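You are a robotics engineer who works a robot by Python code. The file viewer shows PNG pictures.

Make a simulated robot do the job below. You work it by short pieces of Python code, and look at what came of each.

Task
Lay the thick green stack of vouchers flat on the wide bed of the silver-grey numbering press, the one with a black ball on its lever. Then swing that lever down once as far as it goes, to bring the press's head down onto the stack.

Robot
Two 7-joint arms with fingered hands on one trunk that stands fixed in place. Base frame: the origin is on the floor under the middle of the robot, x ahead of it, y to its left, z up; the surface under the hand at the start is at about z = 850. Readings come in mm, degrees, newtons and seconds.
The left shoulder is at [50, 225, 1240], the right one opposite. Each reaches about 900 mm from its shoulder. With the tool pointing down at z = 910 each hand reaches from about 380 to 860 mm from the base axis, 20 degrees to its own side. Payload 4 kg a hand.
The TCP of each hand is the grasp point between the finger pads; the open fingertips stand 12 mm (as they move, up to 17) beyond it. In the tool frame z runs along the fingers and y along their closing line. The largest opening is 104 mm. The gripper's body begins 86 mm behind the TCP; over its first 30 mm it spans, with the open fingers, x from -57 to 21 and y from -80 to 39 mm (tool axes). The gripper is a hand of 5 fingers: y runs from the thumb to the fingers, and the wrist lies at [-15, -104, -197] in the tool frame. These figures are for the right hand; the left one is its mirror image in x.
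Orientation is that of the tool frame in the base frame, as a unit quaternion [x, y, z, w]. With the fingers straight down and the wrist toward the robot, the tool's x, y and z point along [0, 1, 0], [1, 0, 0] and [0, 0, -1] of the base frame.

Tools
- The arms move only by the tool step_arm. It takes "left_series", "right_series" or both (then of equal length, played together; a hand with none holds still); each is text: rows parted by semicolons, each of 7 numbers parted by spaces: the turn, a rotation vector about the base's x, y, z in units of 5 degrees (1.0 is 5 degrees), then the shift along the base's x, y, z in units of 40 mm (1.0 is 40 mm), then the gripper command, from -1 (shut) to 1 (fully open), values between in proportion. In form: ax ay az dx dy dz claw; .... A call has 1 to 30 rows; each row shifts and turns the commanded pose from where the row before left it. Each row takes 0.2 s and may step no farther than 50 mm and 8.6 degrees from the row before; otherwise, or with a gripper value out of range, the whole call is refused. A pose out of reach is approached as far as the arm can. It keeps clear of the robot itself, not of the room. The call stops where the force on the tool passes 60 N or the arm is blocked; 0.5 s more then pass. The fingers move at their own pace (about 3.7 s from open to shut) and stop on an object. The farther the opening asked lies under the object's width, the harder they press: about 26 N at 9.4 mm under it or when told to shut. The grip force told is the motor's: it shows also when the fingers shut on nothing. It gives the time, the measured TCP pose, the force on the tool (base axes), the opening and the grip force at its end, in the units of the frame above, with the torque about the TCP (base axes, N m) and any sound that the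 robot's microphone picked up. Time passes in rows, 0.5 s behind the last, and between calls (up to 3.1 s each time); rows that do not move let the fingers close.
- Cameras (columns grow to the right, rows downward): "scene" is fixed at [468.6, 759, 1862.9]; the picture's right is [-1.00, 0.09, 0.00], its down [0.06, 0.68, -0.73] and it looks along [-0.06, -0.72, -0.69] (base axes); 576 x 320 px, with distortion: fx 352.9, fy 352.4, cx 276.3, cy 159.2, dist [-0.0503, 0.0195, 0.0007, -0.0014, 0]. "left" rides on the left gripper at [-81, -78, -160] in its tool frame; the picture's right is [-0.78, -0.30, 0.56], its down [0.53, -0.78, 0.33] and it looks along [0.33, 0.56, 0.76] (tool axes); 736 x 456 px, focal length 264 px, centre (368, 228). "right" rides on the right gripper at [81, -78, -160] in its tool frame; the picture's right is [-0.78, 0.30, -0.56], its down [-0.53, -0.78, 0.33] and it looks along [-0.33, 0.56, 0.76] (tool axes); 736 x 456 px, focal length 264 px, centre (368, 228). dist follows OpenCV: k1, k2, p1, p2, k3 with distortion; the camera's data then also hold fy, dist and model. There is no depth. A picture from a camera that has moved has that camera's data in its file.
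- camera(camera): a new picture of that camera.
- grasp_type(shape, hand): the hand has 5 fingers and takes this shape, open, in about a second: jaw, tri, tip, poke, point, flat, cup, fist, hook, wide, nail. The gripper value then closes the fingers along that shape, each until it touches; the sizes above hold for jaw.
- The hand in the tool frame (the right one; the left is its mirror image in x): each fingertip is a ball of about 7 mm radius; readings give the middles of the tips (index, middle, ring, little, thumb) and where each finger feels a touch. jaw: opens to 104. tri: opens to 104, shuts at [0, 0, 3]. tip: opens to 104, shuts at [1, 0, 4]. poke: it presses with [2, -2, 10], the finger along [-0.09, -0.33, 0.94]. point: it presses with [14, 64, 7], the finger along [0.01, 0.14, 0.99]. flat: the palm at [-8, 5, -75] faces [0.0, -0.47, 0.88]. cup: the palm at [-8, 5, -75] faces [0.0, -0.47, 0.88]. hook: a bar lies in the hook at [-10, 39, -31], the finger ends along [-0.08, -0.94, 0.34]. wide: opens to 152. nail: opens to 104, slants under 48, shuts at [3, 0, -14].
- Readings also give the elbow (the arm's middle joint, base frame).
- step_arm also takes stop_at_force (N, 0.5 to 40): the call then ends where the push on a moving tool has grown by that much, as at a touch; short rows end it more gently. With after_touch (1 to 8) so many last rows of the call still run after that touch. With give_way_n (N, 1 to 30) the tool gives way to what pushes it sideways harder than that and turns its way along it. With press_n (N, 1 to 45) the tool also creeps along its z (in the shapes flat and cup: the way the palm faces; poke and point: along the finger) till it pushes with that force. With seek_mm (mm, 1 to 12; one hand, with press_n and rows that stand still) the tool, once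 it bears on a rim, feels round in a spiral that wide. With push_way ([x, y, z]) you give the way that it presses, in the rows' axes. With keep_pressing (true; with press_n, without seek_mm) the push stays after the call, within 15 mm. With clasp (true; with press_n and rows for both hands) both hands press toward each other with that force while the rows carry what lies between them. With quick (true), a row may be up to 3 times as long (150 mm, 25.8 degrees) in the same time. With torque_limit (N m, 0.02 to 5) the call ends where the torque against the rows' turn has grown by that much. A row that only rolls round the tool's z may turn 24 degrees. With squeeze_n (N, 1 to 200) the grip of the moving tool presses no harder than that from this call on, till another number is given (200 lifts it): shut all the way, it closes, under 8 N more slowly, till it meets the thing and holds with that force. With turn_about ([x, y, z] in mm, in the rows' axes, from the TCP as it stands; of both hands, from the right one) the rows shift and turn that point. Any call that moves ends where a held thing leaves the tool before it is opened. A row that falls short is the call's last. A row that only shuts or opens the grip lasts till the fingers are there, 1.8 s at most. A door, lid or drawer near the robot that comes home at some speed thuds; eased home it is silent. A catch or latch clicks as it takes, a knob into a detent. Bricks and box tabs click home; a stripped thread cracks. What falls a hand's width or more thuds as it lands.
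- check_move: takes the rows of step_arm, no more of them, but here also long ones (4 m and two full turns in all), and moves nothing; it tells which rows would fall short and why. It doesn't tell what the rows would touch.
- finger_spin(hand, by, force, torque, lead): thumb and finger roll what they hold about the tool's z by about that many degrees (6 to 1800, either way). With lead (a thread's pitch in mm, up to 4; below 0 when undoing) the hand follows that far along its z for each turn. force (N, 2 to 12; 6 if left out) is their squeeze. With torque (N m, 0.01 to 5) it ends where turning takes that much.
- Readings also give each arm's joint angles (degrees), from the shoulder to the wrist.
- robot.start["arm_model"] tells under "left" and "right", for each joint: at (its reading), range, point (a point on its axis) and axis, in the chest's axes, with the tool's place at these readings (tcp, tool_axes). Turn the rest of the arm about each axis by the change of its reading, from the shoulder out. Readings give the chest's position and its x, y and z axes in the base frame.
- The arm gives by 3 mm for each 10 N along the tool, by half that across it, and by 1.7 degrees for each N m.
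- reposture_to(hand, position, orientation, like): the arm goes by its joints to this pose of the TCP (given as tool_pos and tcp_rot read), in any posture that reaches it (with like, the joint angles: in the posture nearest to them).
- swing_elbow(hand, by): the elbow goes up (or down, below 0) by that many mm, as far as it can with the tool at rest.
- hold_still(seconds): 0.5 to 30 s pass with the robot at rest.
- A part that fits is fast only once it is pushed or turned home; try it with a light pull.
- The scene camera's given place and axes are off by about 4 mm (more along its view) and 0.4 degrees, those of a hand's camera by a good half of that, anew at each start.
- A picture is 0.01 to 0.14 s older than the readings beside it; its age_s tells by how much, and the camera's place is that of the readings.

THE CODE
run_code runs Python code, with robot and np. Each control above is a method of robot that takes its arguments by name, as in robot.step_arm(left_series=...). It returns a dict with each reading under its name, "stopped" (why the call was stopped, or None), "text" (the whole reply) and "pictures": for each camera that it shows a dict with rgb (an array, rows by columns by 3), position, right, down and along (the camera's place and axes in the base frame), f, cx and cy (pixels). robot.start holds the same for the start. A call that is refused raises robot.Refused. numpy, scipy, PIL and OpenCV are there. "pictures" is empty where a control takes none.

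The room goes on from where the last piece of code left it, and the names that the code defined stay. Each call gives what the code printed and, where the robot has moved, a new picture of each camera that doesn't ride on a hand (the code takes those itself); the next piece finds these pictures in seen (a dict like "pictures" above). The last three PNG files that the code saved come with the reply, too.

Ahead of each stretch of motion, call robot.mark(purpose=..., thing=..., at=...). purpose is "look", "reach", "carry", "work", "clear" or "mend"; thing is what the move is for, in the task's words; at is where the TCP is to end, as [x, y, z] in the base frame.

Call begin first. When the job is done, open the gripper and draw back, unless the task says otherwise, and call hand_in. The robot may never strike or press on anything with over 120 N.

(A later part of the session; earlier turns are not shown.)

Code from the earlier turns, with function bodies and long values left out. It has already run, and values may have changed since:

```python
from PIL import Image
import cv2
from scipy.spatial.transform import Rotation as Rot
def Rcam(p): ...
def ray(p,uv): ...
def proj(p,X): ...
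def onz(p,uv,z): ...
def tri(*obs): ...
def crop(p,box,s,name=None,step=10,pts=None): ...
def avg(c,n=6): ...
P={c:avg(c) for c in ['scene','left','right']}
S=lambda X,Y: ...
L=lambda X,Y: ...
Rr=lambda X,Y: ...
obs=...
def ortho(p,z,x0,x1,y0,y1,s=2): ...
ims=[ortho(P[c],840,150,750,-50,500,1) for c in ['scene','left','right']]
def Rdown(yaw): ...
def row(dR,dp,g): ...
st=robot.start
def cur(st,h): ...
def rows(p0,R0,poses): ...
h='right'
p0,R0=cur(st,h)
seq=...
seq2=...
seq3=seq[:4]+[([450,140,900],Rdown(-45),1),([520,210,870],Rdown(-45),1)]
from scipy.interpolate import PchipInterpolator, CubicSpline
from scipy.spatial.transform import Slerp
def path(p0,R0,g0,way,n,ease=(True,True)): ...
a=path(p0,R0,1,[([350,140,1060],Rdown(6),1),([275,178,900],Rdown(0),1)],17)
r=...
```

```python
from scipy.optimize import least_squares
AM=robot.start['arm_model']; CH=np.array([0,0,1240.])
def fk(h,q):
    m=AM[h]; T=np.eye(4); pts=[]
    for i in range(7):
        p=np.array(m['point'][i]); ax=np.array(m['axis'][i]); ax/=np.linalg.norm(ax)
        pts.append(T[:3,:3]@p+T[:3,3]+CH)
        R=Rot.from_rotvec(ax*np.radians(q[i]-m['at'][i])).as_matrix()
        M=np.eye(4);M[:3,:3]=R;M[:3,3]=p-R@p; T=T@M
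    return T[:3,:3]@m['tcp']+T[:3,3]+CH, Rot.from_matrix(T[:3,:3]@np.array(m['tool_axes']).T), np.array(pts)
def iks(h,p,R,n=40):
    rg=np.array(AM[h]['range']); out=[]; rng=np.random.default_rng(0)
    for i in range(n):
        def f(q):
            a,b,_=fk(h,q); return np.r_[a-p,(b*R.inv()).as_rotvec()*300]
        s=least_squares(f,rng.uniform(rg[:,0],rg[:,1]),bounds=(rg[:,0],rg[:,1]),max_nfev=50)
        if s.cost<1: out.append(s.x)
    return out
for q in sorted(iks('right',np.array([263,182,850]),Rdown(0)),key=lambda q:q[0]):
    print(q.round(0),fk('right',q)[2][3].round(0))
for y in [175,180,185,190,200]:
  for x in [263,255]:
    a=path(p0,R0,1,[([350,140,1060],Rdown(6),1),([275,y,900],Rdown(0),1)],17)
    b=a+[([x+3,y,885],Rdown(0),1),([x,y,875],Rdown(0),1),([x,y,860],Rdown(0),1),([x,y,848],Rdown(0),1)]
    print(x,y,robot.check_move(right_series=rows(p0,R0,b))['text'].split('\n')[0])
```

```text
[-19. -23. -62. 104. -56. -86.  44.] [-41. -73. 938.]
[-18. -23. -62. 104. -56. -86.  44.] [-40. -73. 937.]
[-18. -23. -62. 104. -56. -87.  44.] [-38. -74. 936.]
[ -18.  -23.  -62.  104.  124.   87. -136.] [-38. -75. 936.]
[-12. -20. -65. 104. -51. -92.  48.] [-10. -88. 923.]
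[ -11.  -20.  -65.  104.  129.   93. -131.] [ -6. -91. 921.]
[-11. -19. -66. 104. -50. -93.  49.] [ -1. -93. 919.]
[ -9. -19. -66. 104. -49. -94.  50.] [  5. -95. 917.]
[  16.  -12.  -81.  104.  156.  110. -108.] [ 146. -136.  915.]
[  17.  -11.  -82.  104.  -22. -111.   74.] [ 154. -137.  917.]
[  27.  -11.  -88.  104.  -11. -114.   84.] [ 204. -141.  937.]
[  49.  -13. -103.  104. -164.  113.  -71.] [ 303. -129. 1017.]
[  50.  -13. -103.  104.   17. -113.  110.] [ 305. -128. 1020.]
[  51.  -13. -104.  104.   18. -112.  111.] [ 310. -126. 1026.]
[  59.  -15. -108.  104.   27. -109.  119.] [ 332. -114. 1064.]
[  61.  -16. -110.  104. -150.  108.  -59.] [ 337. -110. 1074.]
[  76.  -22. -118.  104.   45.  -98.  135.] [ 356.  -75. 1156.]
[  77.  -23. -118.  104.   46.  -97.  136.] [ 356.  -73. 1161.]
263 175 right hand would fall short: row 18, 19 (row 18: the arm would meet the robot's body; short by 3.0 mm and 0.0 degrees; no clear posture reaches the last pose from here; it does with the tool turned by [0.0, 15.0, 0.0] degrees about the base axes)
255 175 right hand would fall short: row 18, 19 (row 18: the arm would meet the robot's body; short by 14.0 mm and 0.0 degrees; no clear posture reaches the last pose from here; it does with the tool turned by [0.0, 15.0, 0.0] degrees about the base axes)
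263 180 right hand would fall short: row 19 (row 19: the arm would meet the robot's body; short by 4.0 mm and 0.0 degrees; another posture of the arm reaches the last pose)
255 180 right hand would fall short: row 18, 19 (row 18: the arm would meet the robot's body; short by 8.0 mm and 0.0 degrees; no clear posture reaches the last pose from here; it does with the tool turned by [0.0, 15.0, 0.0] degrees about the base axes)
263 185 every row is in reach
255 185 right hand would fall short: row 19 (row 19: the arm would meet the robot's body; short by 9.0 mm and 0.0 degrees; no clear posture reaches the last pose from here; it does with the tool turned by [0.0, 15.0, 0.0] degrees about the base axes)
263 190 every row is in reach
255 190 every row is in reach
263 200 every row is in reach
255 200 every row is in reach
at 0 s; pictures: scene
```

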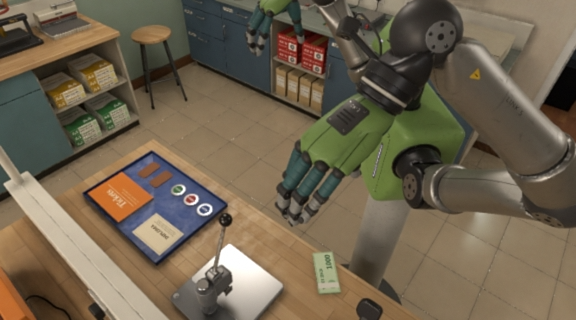

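```python
print('other lever',tri((P['left'],(479,399)),(P['scene'],(369,310))))
def show(r,h='right'):
    print('t',r['time'],'stopped',r['stopped'])
    for l in r['text'].split('\n'):
        if not l.startswith(('left' if h=='right' else 'right','chest','time')): print('  ',l)
robot.mark(purpose='reach',thing='thick green stack of vouchers',at=[263,190,850])
st=robot.grasp_type(shape='tri',hand='right'); show(st)
p0,R0=cur(st,'right')
a=path(p0,R0,1,[([350,145,1060],Rdown(6),.8),([272,190,905],Rdown(-1),.72)],19)
s=rows(p0,R0,a)
c=robot.check_move(right_series=s)['text']; print(c)
if c.startswith('every'):
    st=robot.step_arm(right_series=s); show(st)
    Q={c:avg(c) for c in ['scene','left','right']}
    crop(Q['right'],(0,0,736,456),2,'a.png',50); crop(Q['left'],(0,0,736,456),2,'b.png',50)
```

```text
other lever (array([ 247.5,  463.7, 1134.4]), [0.1, 0.1])
t 0.9 stopped None
   right_tool_pos: [391.2, -0.6, 1505.6]
   right_tcp_rot: [0.537, 0.843, 0.0, -0.001]
   right_force: [0.3, 0.0, 0.6]
   right_torque: [-0.02, -0.05, 0.0]
   right_finger_gap: 102.0
   right_finger_force: 0.0
   right_shape: tri
   right_fingertips: [[9.0, 58.5, 2.7], [-8.9, 59.4, 3.6], [-24.6, -8.1, -49.9], [-35.4, -9.6, -54.7], [-0.8, -59.5, 2.4]]
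   right_joint angles: [147.9, 20.2, -84.6, 78.3, -63.4, 93.9, -137.0]
   right_elbow: [225.8, -325.9, 1525.4]
every row is in reach
right fingertips at the last pose, as now bent (base frame): [[330.0, 198.0, 902.0], [331.0, 181.0, 901.0], [263.0, 166.0, 955.0], [261.0, 155.0, 960.0], [213.0, 191.0, 902.0]]
t 5.2 stopped None
   right_tool_pos: [270.0, 190.1, 904.5]
   right_tcp_rot: [0.712, 0.702, -0.001, 0.001]
   right_force: [-0.1, -0.3, -0.1]
   right_torque: [-0.01, 0.03, -0.03]
   right_finger_gap: 89.0
   right_finger_force: 0.0
   right_shape: tri
   right_fingertips: [[8.9, 51.1, 3.7], [-8.8, 51.4, 3.5], [-24.6, -7.3, -55.9], [-35.5, -8.3, -61.7], [0.0, -52.8, 2.8]]
   right_joint angles: [74.8, -20.0, -107.4, 106.3, -135.8, 106.8, -52.1]
   right_elbow: [357.6, -86.8, 1147.4]
   right joints allow a turn about the tool's z of: [0.0, -100.0]
at 5 s; pictures: scene, a.png, b.png
```

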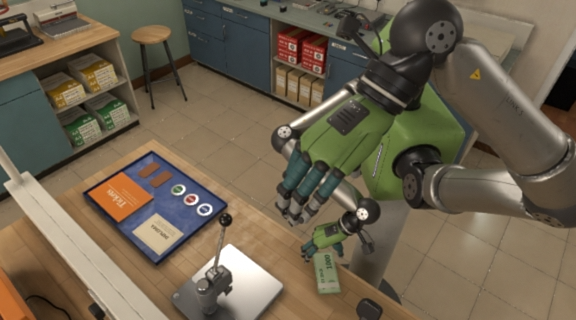

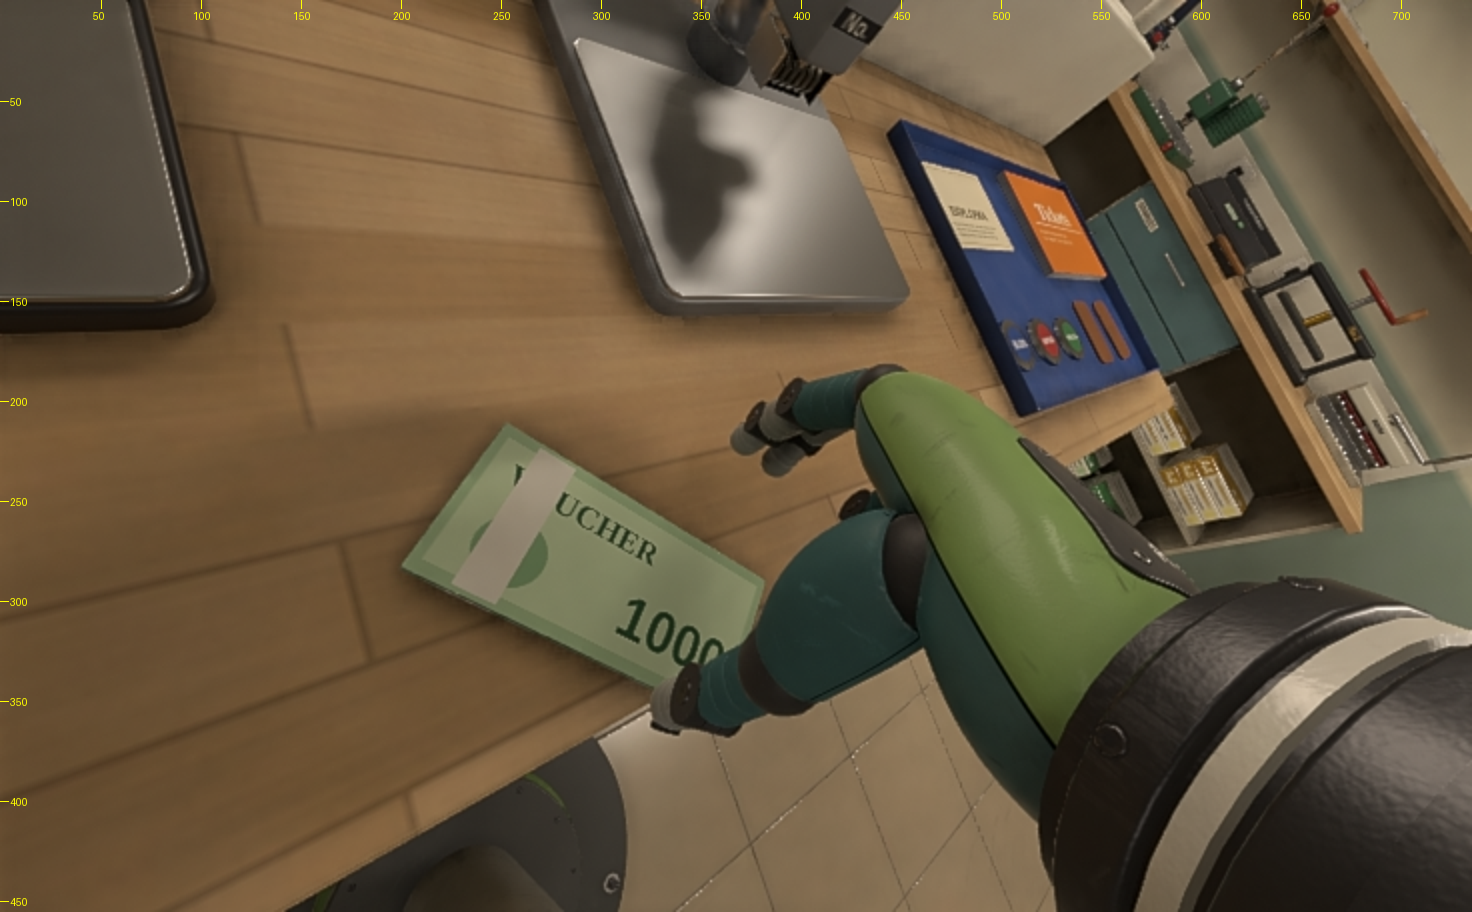

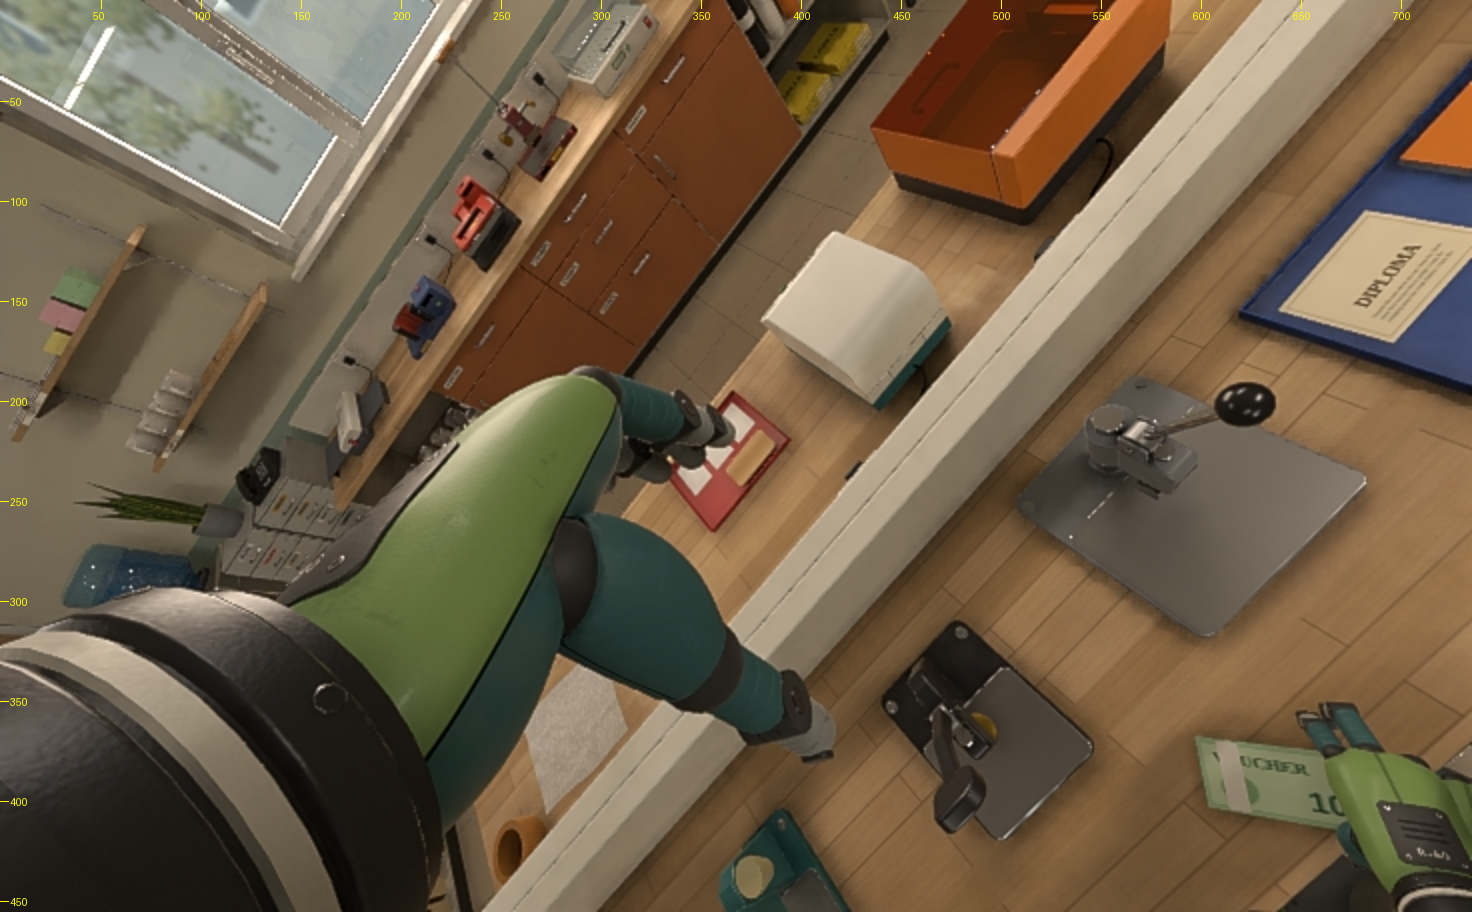

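```python
print({k:v for k,v in Q['right'].items() if k!='rgb'})
def tips(st,h='right'):
    p,R=cur(st,h); return R.apply(np.array(st[h+'_fingertips']))+p
crop(Q['right'],(260,0,470,170),7,'a.png')
crop(Q['right'],(130,150,410,430),5,'b.png',pts=proj(Q['right'],tips(st)))
crop(Q['right'],(340,0,450,70),14,'c.png',5)
```

```text
{'position': array([ 192.8,  272. , 1064.1]), 'right': array([ 0.2845, -0.7785,  0.5596]), 'down': array([-0.7843, -0.5247, -0.3311]), 'along': array([ 0.5513, -0.3446, -0.7598]), 'f': 263.6, 'cx': 368.0, 'cy': 228.0, 'age_s': 0.041}
at 5 s; pictures: a.png, b.png, c.png
```

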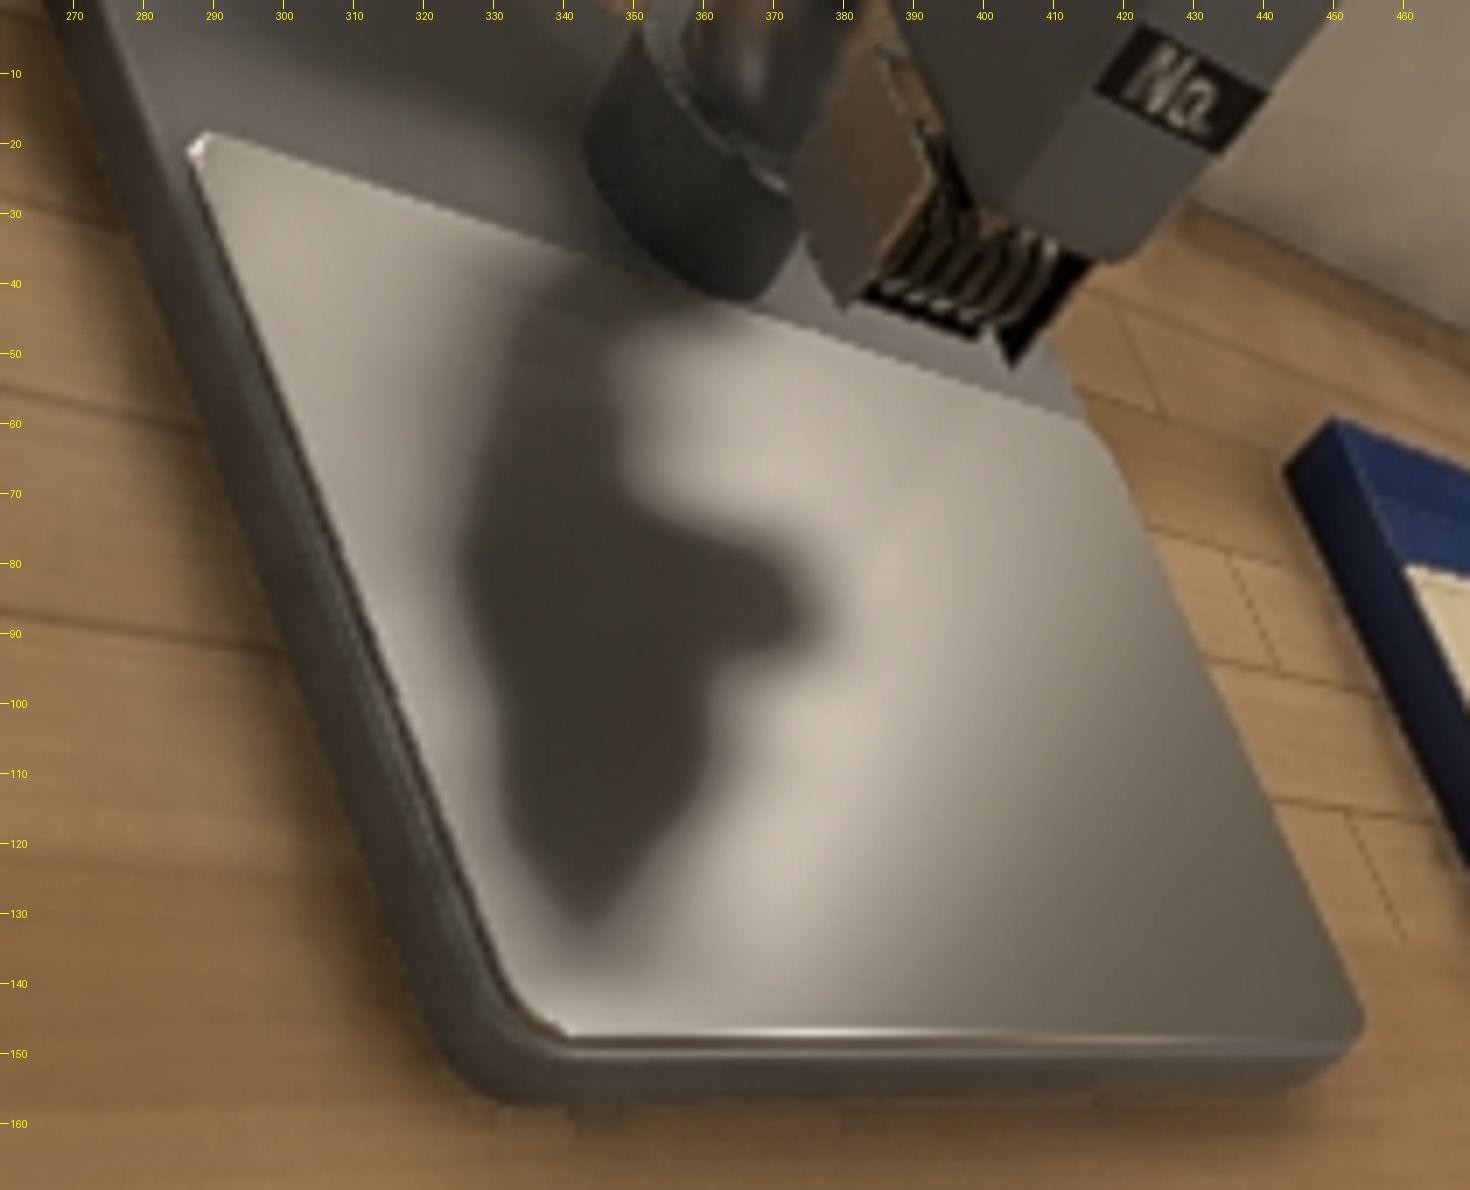

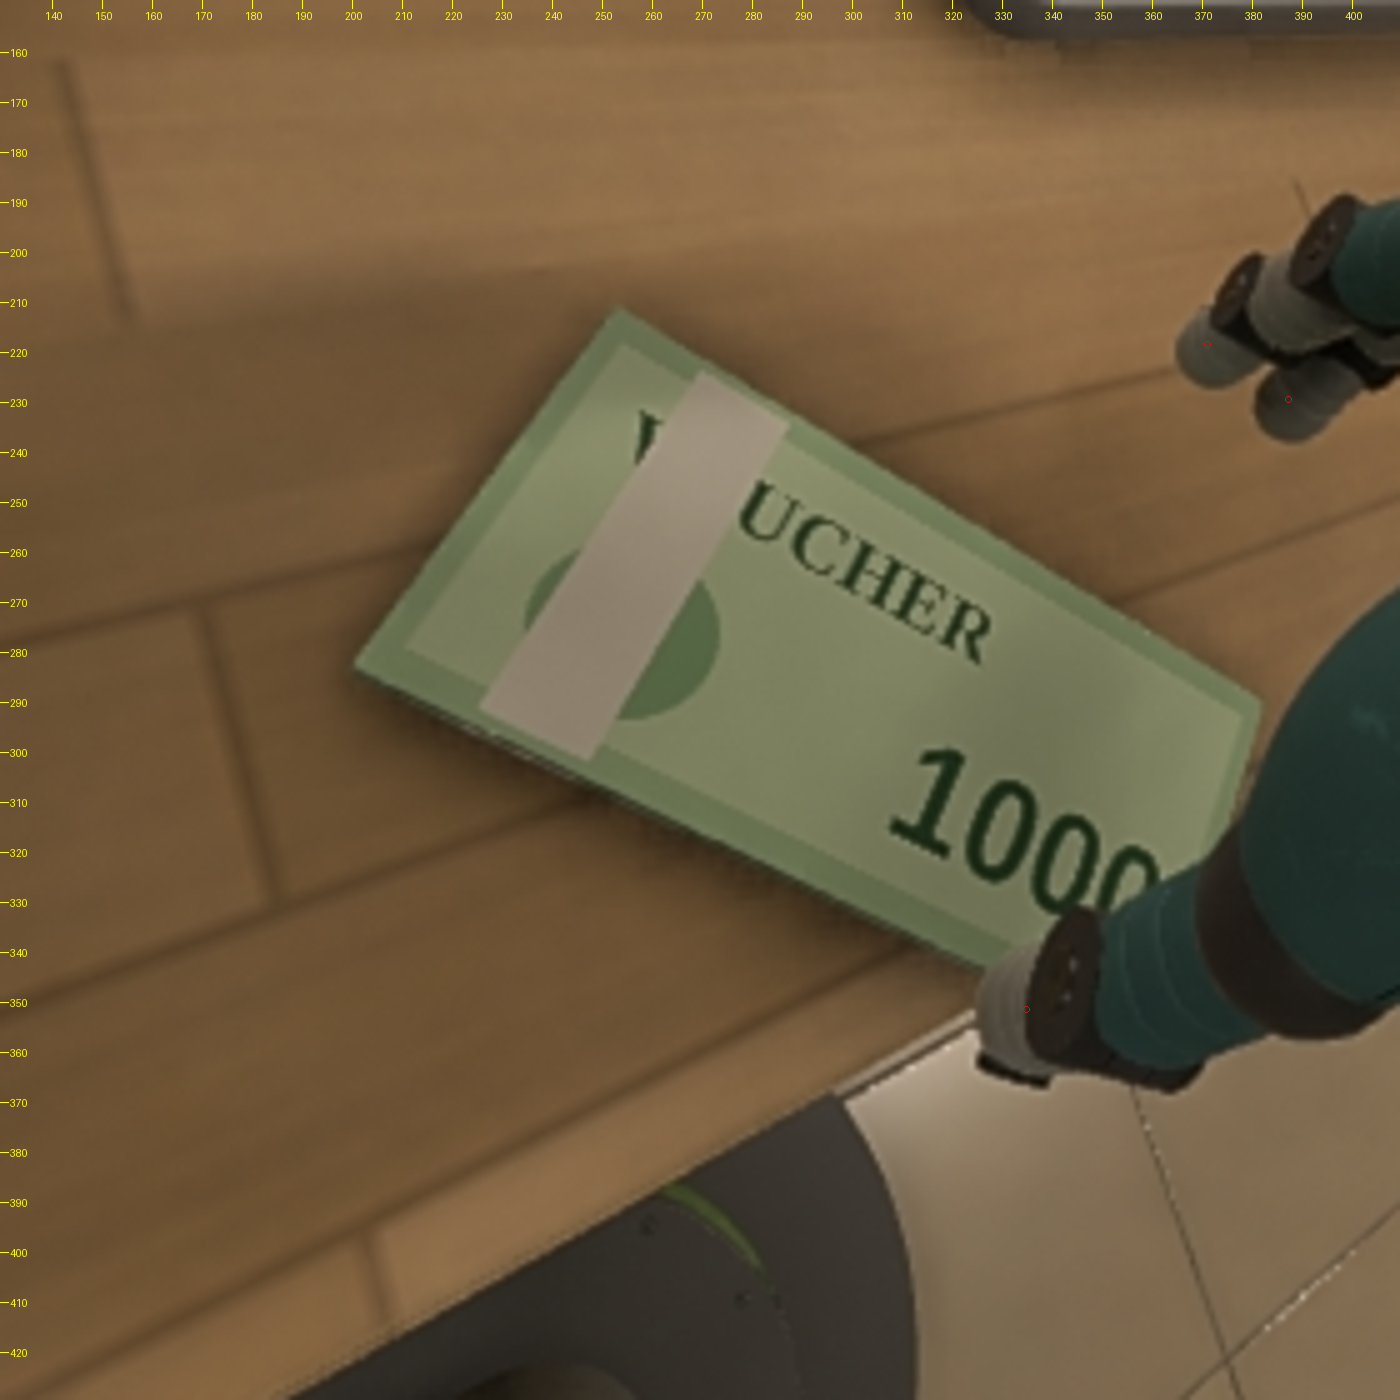

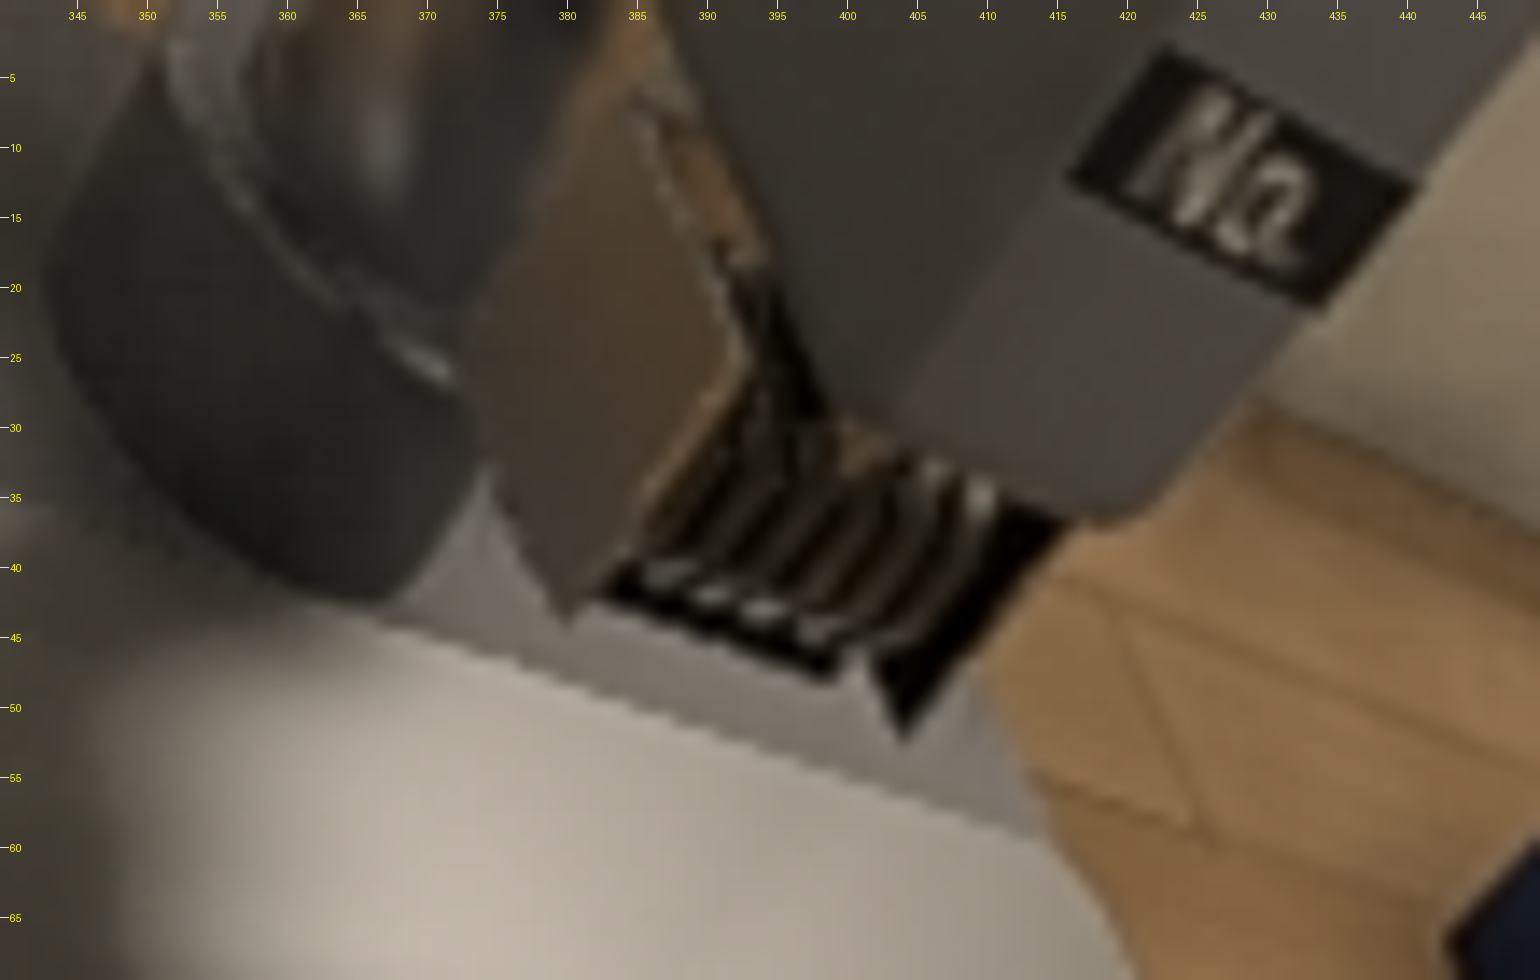

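```python
Qa=lambda X,Y:(Q['right'],(260+X/7-.5,0+Y/7-.5))
Qb=lambda X,Y:(Q['right'],(130+X/5-.5,150+Y/5-.5))
Qc=lambda X,Y:(Q['right'],(340+X/14-.5,0+Y/14-.5))
for D in (P,Q):
    for c in D: D[c]['cam']=c
O={'TL':obs['TL']+[Qb(618,305)],'TR':obs['TR']+[Qb(1264,701)],'BR':obs['BR'],'BL':obs['BL']+[Qb(352,663)],
'T1':[L(510,1155),Qb(200,605),Rr(78,710)],'T2':[L(617,1250),Qb(277,907),Rr(33,820)],'T3':[L(322,987),Qb(62,60),Rr(183,502)],'T4':[L(412,1065),Qb(130,322),Rr(135,600)],
'T5':[L(802,695),Rr(843,703),Qb(1295,178)],'T6':[L(920,767),Rr(820,790),S(975,458)],'T7':[L(1060,852),Rr(790,893),S(1040,372)],'T8':[L(1208,940),Rr(765,988),S(1092,315)],
'T9':[L(858,132),Rr(1405,418),Qa(1228,552)],'T10':[L(970,175),Rr(1401,478),Qa(1278,672)],'T11':[L(650,57),Qa(1117,312)],'T12':[L(747,90),Qa(1163,415),S(205,472)],
'ball':obs['ball'],'screwR':obs['screwR'],'coltop':obs['coltop'],
'hL':[Qc(567,628),Rr(993,347),L(445,400)],'hR':[Qc(905,745),Rr(1095,368)]}
cams=['scene','left','right']
def corr(p,e):
    q=dict(p); R=Rcam(p); q['position']=p['position']+R@e[3:]; R=R@Rot.from_rotvec(np.radians(e[:3])).as_matrix()
    q['right'],q['down'],q['along']=R.T; return q
tp=tips(st); known=[(tp[0],Qb(1214,350)),(tp[1],Qb(1291,405))]
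def BA(O,known):
    keys=list(O); X0=np.array([tri(*O[k])[0] for k in keys])
    def f(x):
        E=dict(zip(cams,x[:18].reshape(3,6))); zt,zs=x[18:20]; X=x[20:].reshape(-1,3); r=[]
        for c,sg in zip(cams,[1,.6,.6]): r+=list(E[c][:3]/(.3*sg))+list(E[c][3:]/(3*sg))
        for k,Xk in zip(keys,X):
            for p,uv in O[k]: r+=list((proj(corr(p,E[p['cam']]),Xk)[0]-uv)/.35)
            if k[0]=='T' and k[1].isdigit(): r.append((Xk[2]-zt)/.1)
            if k in('TL','TR','BR','BL'): r.append((Xk[2]-zs)/.1)
        for Xk,(p,uv) in known: r+=list((proj(corr(p,E[p['cam']]),Xk)[0]-uv)/1.)
        return np.array(r)
    s=least_squares(f,np.r_[np.zeros(18),838,848,X0.ravel()],loss='soft_l1')
    E=dict(zip(cams,s.x[:18].reshape(3,6))); print('cost',s.cost,{c:E[c].round(2) for c in E},'zt,zs',s.x[18:20])
    X=dict(zip(keys,s.x[20:].reshape(-1,3)))
    for k in keys:
        if not k[1].isdigit(): print(k,X[k].round(1))
    return E,X
E,X=BA(O,known)
C=lambda o:(corr(o[0],E[o[0]['cam']]),o[1])
ctri=lambda *o:tri(*[C(x) for x in o])
print('bedBL',ctri(Qa(200,143),L(227,493)),'bedFL',ctri(Qa(535,1020),L(568,738),Rr(682,568)),'bedFR',ctri(Qa(1360,1025),L(963,353),S(555,350)))
print('headLB',ctri(Qc(440,390),S(527,768),L(393,365)), 'headLFtop',ctri(Qc(750,360),S(575,688),L(447,383)))
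print('housing FL bottom',ctri(Qc(880,430),L(468,385),S(578,660)),'FR',ctri(Qc(1130,528),Rr(1105,360)))
print('hub',ctri(*obs['hub']))
```

```text
cost 582.0109833901124 {'scene': array([ 0.15, -0.06, -0.39,  0.08,  0.69,  0.89]), 'left': array([-0.07, -0.11, -0.11, -0.67, -0.48, -2.57]), 'right': array([-0.81,  0.05,  0.44, -0.78, -3.92,  2.04])} zt,zs [846.87045856 851.56394677]
TL [298.2 278.8 851.6]
TR [293.8 139.3 851.6]
BR [228.1 140.7 851.6]
BL [232.4 281.2 851.6]
ball [ 544.7  229.  1171.3]
screwR [723.1 254.4 855.1]
coltop [ 618.4  305.1 1008.5]
hL [550.3 264.6 899.6]
hR [580.9 233.1 899.7]
bedBL (array([521.9, 362.3, 859.9]), [1.2, 1.2]) bedFL (array([402.8, 248. , 863.3]), [0.9, 2.0, 1.6]) bedFR (array([563.9,  88.8, 861.7]), [1.8, 1.9, 1.6])
headLB (array([570.8, 285. , 896.3]), [1.5, 1.7, 0.5]) headLFtop (array([551.9, 267.8, 922.8]), [3.8, 3.2, 0.9])
housing FL bottom (array([549.9, 258.9, 926.5]), [6.1, 2.8, 3.4]) FR (array([577.6, 229.6, 927.1]), [0.2, 0.2])
hub (array([ 595.5,  281.5, 1007.7]), [1.2, 2.0, 2.2])
at 5 s; pictures: none, as the robot has not moved
```

```python
for k in O: print(k,tri(*O[k]),[onz(*o,838)[:2].round(0) for o in O[k]] if k[1].isdigit() else '')
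```

```text
TL (array([298.5, 280. , 846. ]), [1.6, 1.3, 1.2, 1.6]) 
TR (array([294.9, 139.4, 848.6]), [3.0, 0.6, 0.6, 3.0]) 
BR (array([228.1, 140.4, 844.3]), [0.4, 0.8, 0.7]) 
BL (array([231. , 281.7, 844.7]), [1.1, 0.5, 1.0, 1.6]) 
T1 (array([231. , 301. , 842.7]), [0.7, 0.9, 0.8]) [array([231., 301.]), array([231., 301.]), array([230., 303.])]
T2 (array([202.7, 271.8, 841.8]), [0.5, 2.1, 1.7]) [array([202., 272.]), array([201., 270.]), array([204., 274.])]
T3 (array([289.4, 358.9, 843.3]), [0.2, 0.1, 0.1]) [array([289., 359.]), array([292., 361.]), array([289., 361.])]
T4 (array([261. , 330.2, 842.5]), [0.7, 0.7, 1.0]) [array([261., 330.]), array([262., 331.]), array([261., 333.])]
T5 (array([422.7, 167.7, 846.9]), [0.6, 0.1, 0.6]) [array([424., 167.]), array([424., 169.]), array([432., 163.])]
T6 (array([396.4, 140.1, 836.4]), [2.1, 1.2, 1.2]) [array([396., 138.]), array([397., 141.]), array([397., 142.])]
T7 (array([365.3, 109.4, 845.1]), [0.7, 0.7, 0.9]) [array([365., 108.]), array([365., 110.]), array([365., 104.])]
T8 (array([338.6,  81.1, 842.7]), [1.4, 0.8, 1.8]) [array([337.,  79.]), array([338.,  82.]), array([340.,  78.])]
T9 (array([681.9, 135.9, 881.8]), [39.9, 27.4, 28.2]) [array([678.,  89.]), array([735., 153.]), array([755., 143.])]
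T10 (array([657.5, 110.2, 881.4]), [42.4, 28.8, 30.0]) [array([649.,  61.]), array([711., 124.]), array([724., 117.])]
T11 (array([714.7, 186.8, 879.1]), [27.1, 27.1]) [array([736., 150.]), array([813., 202.])]
T12 (array([694.5, 158.8, 881.8]), [27.4, 34.2, 9.9]) [array([709., 120.]), array([787., 177.]), array([711., 122.])]
ball (array([ 543.7,  230.5, 1173.5]), [1.6, 1.2, 0.9]) 
screwR (array([722.3, 256.3, 858.6]), [1.0, 1.2, 1.4]) 
coltop (array([ 619.9,  304.3, 1004.4]), [0.2, 0.2]) 
hL (array([549.5, 268.1, 902.3]), [0.7, 0.1, 0.6]) 
hR (array([581.6, 237.4, 902.8]), [1.3, 1.3])
at 5 s; pictures: none, as the robot has not moved
```

```python
O['T9']=O['T9'][1:];O['T10']=O['T10'][1:];del O['T11'];O['T12']=[O['T12'][0],O['T12'][2]];O['T6']=O['T6'][:2]
E,X=BA(O,known)
print('bedBL',ctri(Qa(200,143),L(227,493)),'bedFL',ctri(Qa(535,1020),L(568,738),Rr(682,568)),'bedFR',ctri(Qa(1360,1025),L(963,353),S(555,350)))
print('headLB',ctri(Qc(440,390),S(527,768),L(393,365)), 'headLFtop',ctri(Qc(750,360),S(575,688),L(447,383)))
print('housing FL bottom',ctri(Qc(880,430),L(468,385),S(578,660)),'FR',ctri(Qc(1130,528),Rr(1105,360)))
print('hub',ctri(*obs['hub']))
for z in [856,859,862]:
    print(z,'back',[onz(*C(o),z)[:2].round(1) for o in [Qa(215,134),Qa(1075,418)]],'left',[onz(*C(o),z)[:2].round(1) for o in [Qa(200,170),Qa(505,980)]],'front',[onz(*C(o),z)[:2].round(1) for o in [Qa(580,1035),Qa(1330,1036)]],'right',[onz(*C(o),z)[:2].round(1) for o in [Qa(1120,470),Qa(1355,1000)]])
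```

```text
cost 22.939795094053693 {'scene': array([ 0.12,  0.09, -0.09,  1.56,  0.68,  7.98]), 'left': array([-0.19, -0.04,  0.  , -0.13, -0.19, -0.85]), 'right': array([-0.1 , -0.09, -0.03, -0.53, -1.32, -0.75])} zt,zs [847.86729431 853.22102175]
TL [296.  279.8 853.2]
TR [293.  140.  853.2]
BR [227.  141.2 853.2]
BL [230.  281.4 853.2]
ball [ 540.1  230.9 1177.1]
screwR [715.6 256.4 866.6]
coltop [ 613.6  305.4 1014.4]
hL [547.4 268.8 903.2]
hR [579.1 238.  903.1]
bedBL (array([518. , 364. , 863.9]), [1.0, 1.0]) bedFL (array([400.5, 249.7, 866.4]), [0.8, 1.0, 1.3]) bedFR (array([559.5,  92.8, 868.1]), [1.1, 1.5, 1.7])
headLB (array([566.6, 286.7, 901.6]), [1.7, 0.4, 1.4]) headLFtop (array([548. , 269.6, 927.6]), [0.9, 1.5, 0.7])
housing FL bottom (array([546. , 260.7, 931.3]), [3.2, 1.6, 1.7]) FR (array([575.5, 234.2, 930.5]), [0.4, 0.4])
hub (array([ 590.1,  283.2, 1016.3]), [1.4, 1.1, 2.2])
856 back [array([535.4, 368.3]), array([698.7, 208.3])] left [array([524.4, 365.5]), array([415.3, 255.9])] front [array([415.8, 241.8]), array([568.8,  91.5])] right [array([696.6, 192. ]), array([588.3,  86. ])]
859 back [array([530.5, 366.9]), array([691.5, 209.3])] left [array([519.6, 364.2]), array([412.1, 256.2])] front [array([412.6, 242.2]), array([563.4,  94.1])] right [array([689.3, 193.2]), array([582.6,  88.7])]
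862 back [array([525.6, 365.5]), array([684.2, 210.2])] left [array([514.9, 362.9]), array([408.9, 256.4])] front [array([409.4, 242.7]), array([558. ,  96.8])] right [array([682.1, 194.4]), array([577. ,  91.4])]
at 5 s; pictures: none, as the robot has not moved
```

```python
qr=corr(Q['right'],E['right']); sc=corr(P['scene'],E['scene'])
im=ortho(qr,853,220,240,195,290,14); Image.fromarray(im).save('a.png')
im=ortho(qr,853,222,236,240,248,5).astype(float).mean(1)
for x,v in zip(np.arange(236,222,-.2),im):
    if 225<x<232: print(round(x,1),v.round(0))
im=ortho(sc,853,250,275,272,296,2).astype(float).mean(0)
for y,v in zip(np.arange(296,272,-.5),im): print(y,v.round(0),round(v[1]/v[0],2))
Image.fromarray(ortho(qr,848,150,350,100,330,5)).save('b.png')
```

```text
231.8 [106. 115.  82.]
231.6 [106. 115.  82.]
231.4 [106. 115.  82.]
231.2 [106. 114.  82.]
231.0 [105. 114.  81.]
230.8 [105. 114.  81.]
230.6 [105. 114.  81.]
230.4 [105. 115.  82.]
230.2 [106. 116.  84.]
230.0 [108. 118.  86.]
229.8 [109. 119.  88.]
229.6 [108. 117.  87.]
229.4 [103. 111.  82.]
229.2 [92. 99. 72.]
229.0 [78. 84. 59.]
228.8 [65. 69. 46.]
228.6 [57. 59. 38.]
228.4 [54. 54. 34.]
228.2 [54. 51. 32.]
228.0 [53. 48. 31.]
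227.8 [51. 45. 28.]
227.6 [50. 41. 24.]
227.4 [50. 39. 23.]
227.2 [50. 39. 22.]
227.0 [52. 39. 22.]
226.8 [54. 40. 23.]
226.6 [55. 41. 23.]
226.4 [57. 42. 24.]
226.2 [58. 43. 25.]
226.0 [59. 44. 25.]
225.8 [60. 44. 26.]
225.6 [61. 45. 26.]
225.4 [62. 46. 26.]
225.2 [63. 47. 27.]
225.0 [65. 48. 28.]
296.0 [138. 106.  71.] 0.77
295.5 [137. 106.  71.] 0.77
295.0 [137. 105.  70.] 0.77
294.5 [136. 105.  70.] 0.77
294.0 [135. 104.  70.] 0.77
293.5 [135. 104.  70.] 0.77
293.0 [134. 103.  69.] 0.77
292.5 [134. 103.  69.] 0.77
292.0 [133. 103.  69.] 0.77
291.5 [133. 102.  69.] 0.77
291.0 [132. 102.  69.] 0.77
290.5 [131. 102.  69.] 0.78
290.0 [130. 102.  69.] 0.78
289.5 [129. 101.  69.] 0.78
289.0 [128. 101.  68.] 0.79
288.5 [126. 100.  68.] 0.79
288.0 [124.  99.  67.] 0.8
287.5 [122.  98.  66.] 0.81
287.0 [119.  97.  65.] 0.81
286.5 [117.  96.  64.] 0.82
286.0 [115.  96.  64.] 0.83
285.5 [113.  95.  63.] 0.85
285.0 [110.  95.  63.] 0.86
284.5 [109.  95.  63.] 0.88
284.0 [107.  96.  63.] 0.89
283.5 [107.  97.  65.] 0.91
283.0 [108. 100.  67.] 0.93
282.5 [110. 104.  70.] 0.95
282.0 [113. 108.  75.] 0.96
281.5 [116. 114.  80.] 0.98
281.0 [121. 120.  85.] 0.99
280.5 [126. 126.  91.] 1.0
280.0 [131. 133.  97.] 1.01
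279.5 [136. 139. 103.] 1.02
279.0 [141. 145. 109.] 1.03
278.5 [145. 150. 113.] 1.03
278.0 [149. 154. 117.] 1.04
277.5 [151. 157. 120.] 1.04
277.0 [154. 160. 122.] 1.04
276.5 [156. 162. 124.] 1.04
276.0 [157. 164. 126.] 1.04
275.5 [159. 166. 128.] 1.04
275.0 [160. 166. 128.] 1.04
274.5 [160. 167. 129.] 1.04
274.0 [161. 167. 129.] 1.04
273.5 [161. 168. 129.] 1.04
273.0 [161. 168. 130.] 1.04
272.5 [162. 168. 130.] 1.04
at 5 s; pictures: a.png, b.png
```

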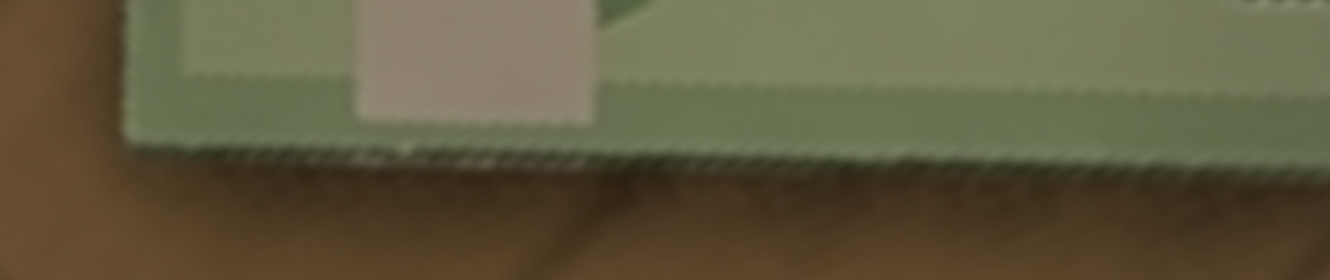

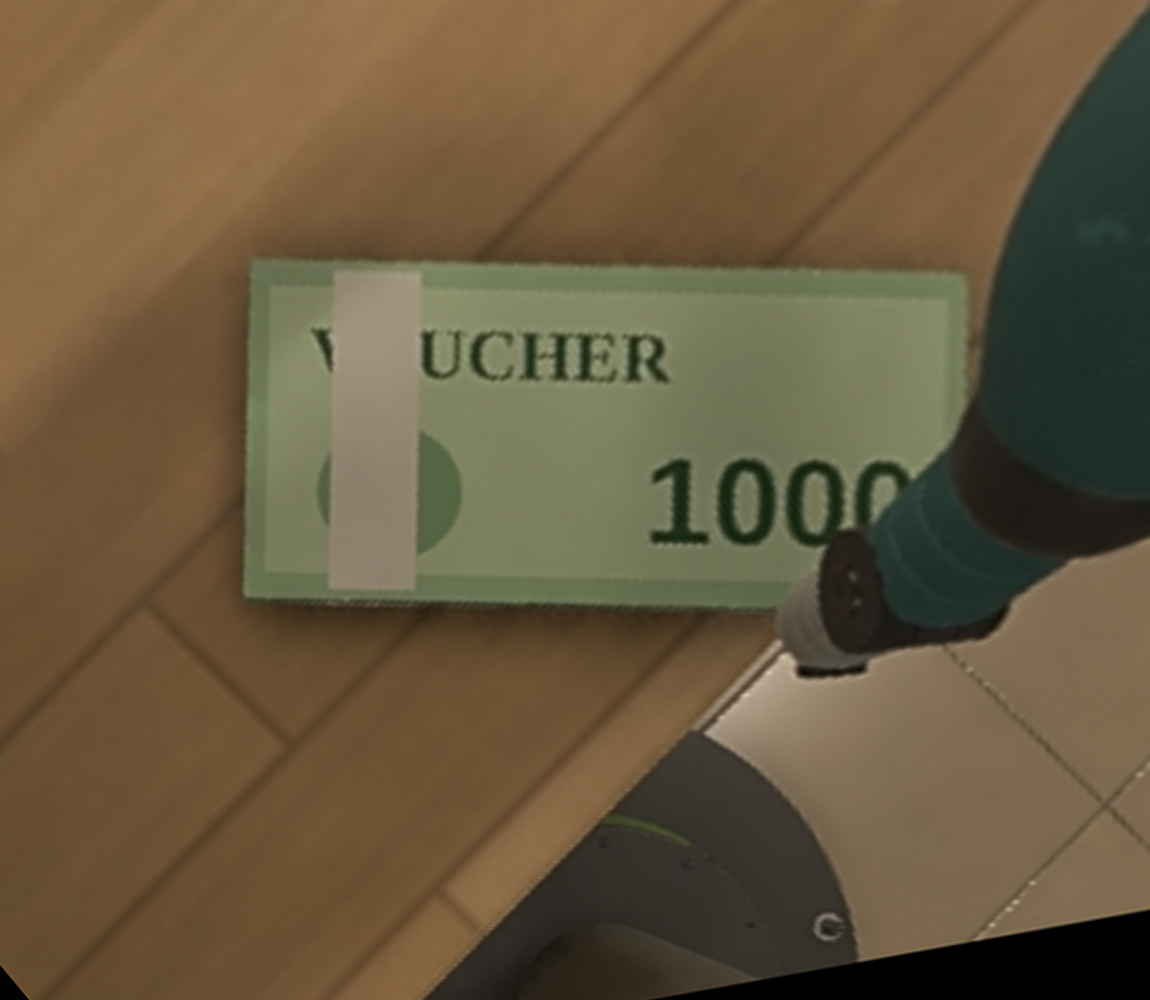

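```python
print(tips(st).round(1))
print(robot.check_move(right_series='0 0 0 0 0 0 0.72')['text'])
p0,R0=cur(st,'right')
for y in [184,186,188,190]:
    a=path(p0,R0,.72,[([262,y,868],Rdown(-1.2),.58)],4)+[([262,y,860],Rdown(-1.2),.58),([262,y,852],Rdown(-1.2),.58),([262,y,860],Rdown(-1.2),.58),([265,y,870],Rdown(-1.2),.58),([280,y,885],Rdown(-1.2),.58)]
    print(y,robot.check_move(right_series=rows(p0,R0,a))['text'])
```

```text
[[321.2 198.3 900.8]
 [321.3 180.6 901. ]
 [262.4 165.8 960.5]
 [261.2 154.9 966.3]
 [217.2 190.8 901.7]]
every row is in reach
right fingertips at the last pose, as now bent (base frame): [[324.0, 199.0, 901.0], [324.0, 181.0, 901.0], [264.0, 166.0, 960.0], [263.0, 155.0, 967.0], [219.0, 191.0, 901.0]]
184 every row is in reach
right fingertips at the last pose, as now bent (base frame): [[334.0, 192.0, 881.0], [334.0, 174.0, 881.0], [274.0, 159.0, 940.0], [273.0, 148.0, 947.0], [229.0, 185.0, 882.0]]
186 every row is in reach
right fingertips at the last pose, as now bent (base frame): [[334.0, 194.0, 881.0], [334.0, 176.0, 881.0], [274.0, 161.0, 940.0], [273.0, 150.0, 947.0], [229.0, 187.0, 882.0]]
188 every row is in reach
right fingertips at the last pose, as now bent (base frame): [[334.0, 196.0, 881.0], [334.0, 178.0, 881.0], [274.0, 163.0, 940.0], [273.0, 152.0, 947.0], [229.0, 189.0, 882.0]]
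190 every row is in reach
right fingertips at the last pose, as now bent (base frame): [[334.0, 198.0, 881.0], [334.0, 180.0, 881.0], [274.0, 165.0, 940.0], [273.0, 154.0, 947.0], [229.0, 191.0, 882.0]]
at 5 s; pictures: scene
```

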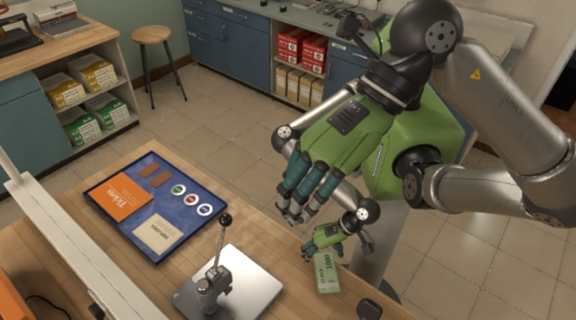

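```python
robot.mark(purpose='reach',thing='thick green stack of vouchers',at=[262,186,856])
Rg=Rdown(-1.2)
a=path(p0,R0,.72,[([262,186,872],Rg,.58)],7,ease=(False,False))+[([262,186,z],Rg,.58) for z in [868,864,861,859,857,855,853,851,849,847]]
st=robot.step_arm(right_series=rows(p0,R0,a),stop_at_force=3); show(st)
print(tips(st).round(1))
G=avg('right',3); G['cam']='right'
crop(G,(130,130,470,420),4,'a.png',20)
```

```text
t 8.2 stopped stopped in row 12 (right hand): the force on the tool changed by as much as was asked; the commanded pose now lies on the row's line, as far along as the tool got
   right_tool_pos: [264.7, 186.1, 861.1]
   right_tcp_rot: [0.715, 0.699, 0.0, 0.001]
   right_force: [-0.2, -0.4, 0.5]
   right_torque: [-0.02, -0.11, 0.0]
   right_finger_gap: 82.3
   right_finger_force: 0.0
   right_shape: tri
   right_fingertips: [[8.3, 47.6, 3.8], [-8.7, 48.6, 3.9], [-24.6, -7.3, -55.9], [-35.5, -8.3, -61.7], [-0.2, -49.4, 3.4]]
   right_touch: [-, [-10.8, 50.4, 11.8], -, -, -]
   right_joint angles: [55.6, -15.4, -104.7, 103.6, -156.1, 112.7, -64.4]
   right_elbow: [321.2, -113.2, 1048.8]
   right joints allow a turn about the tool's z of: [10.0, -110.0]
   stopped in row 12 (right hand): the force on the tool changed by as much as was asked; the commanded pose now lies on the row's line, as far along as the tool got
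[[312.5 193.3 857.4]
 [313.1 176.3 857.3]
 [256.8 161.8 917. ]
 [255.5 150.9 922.8]
 [215.3 187.  857.6]]
at 8 s; pictures: scene, a.png
```

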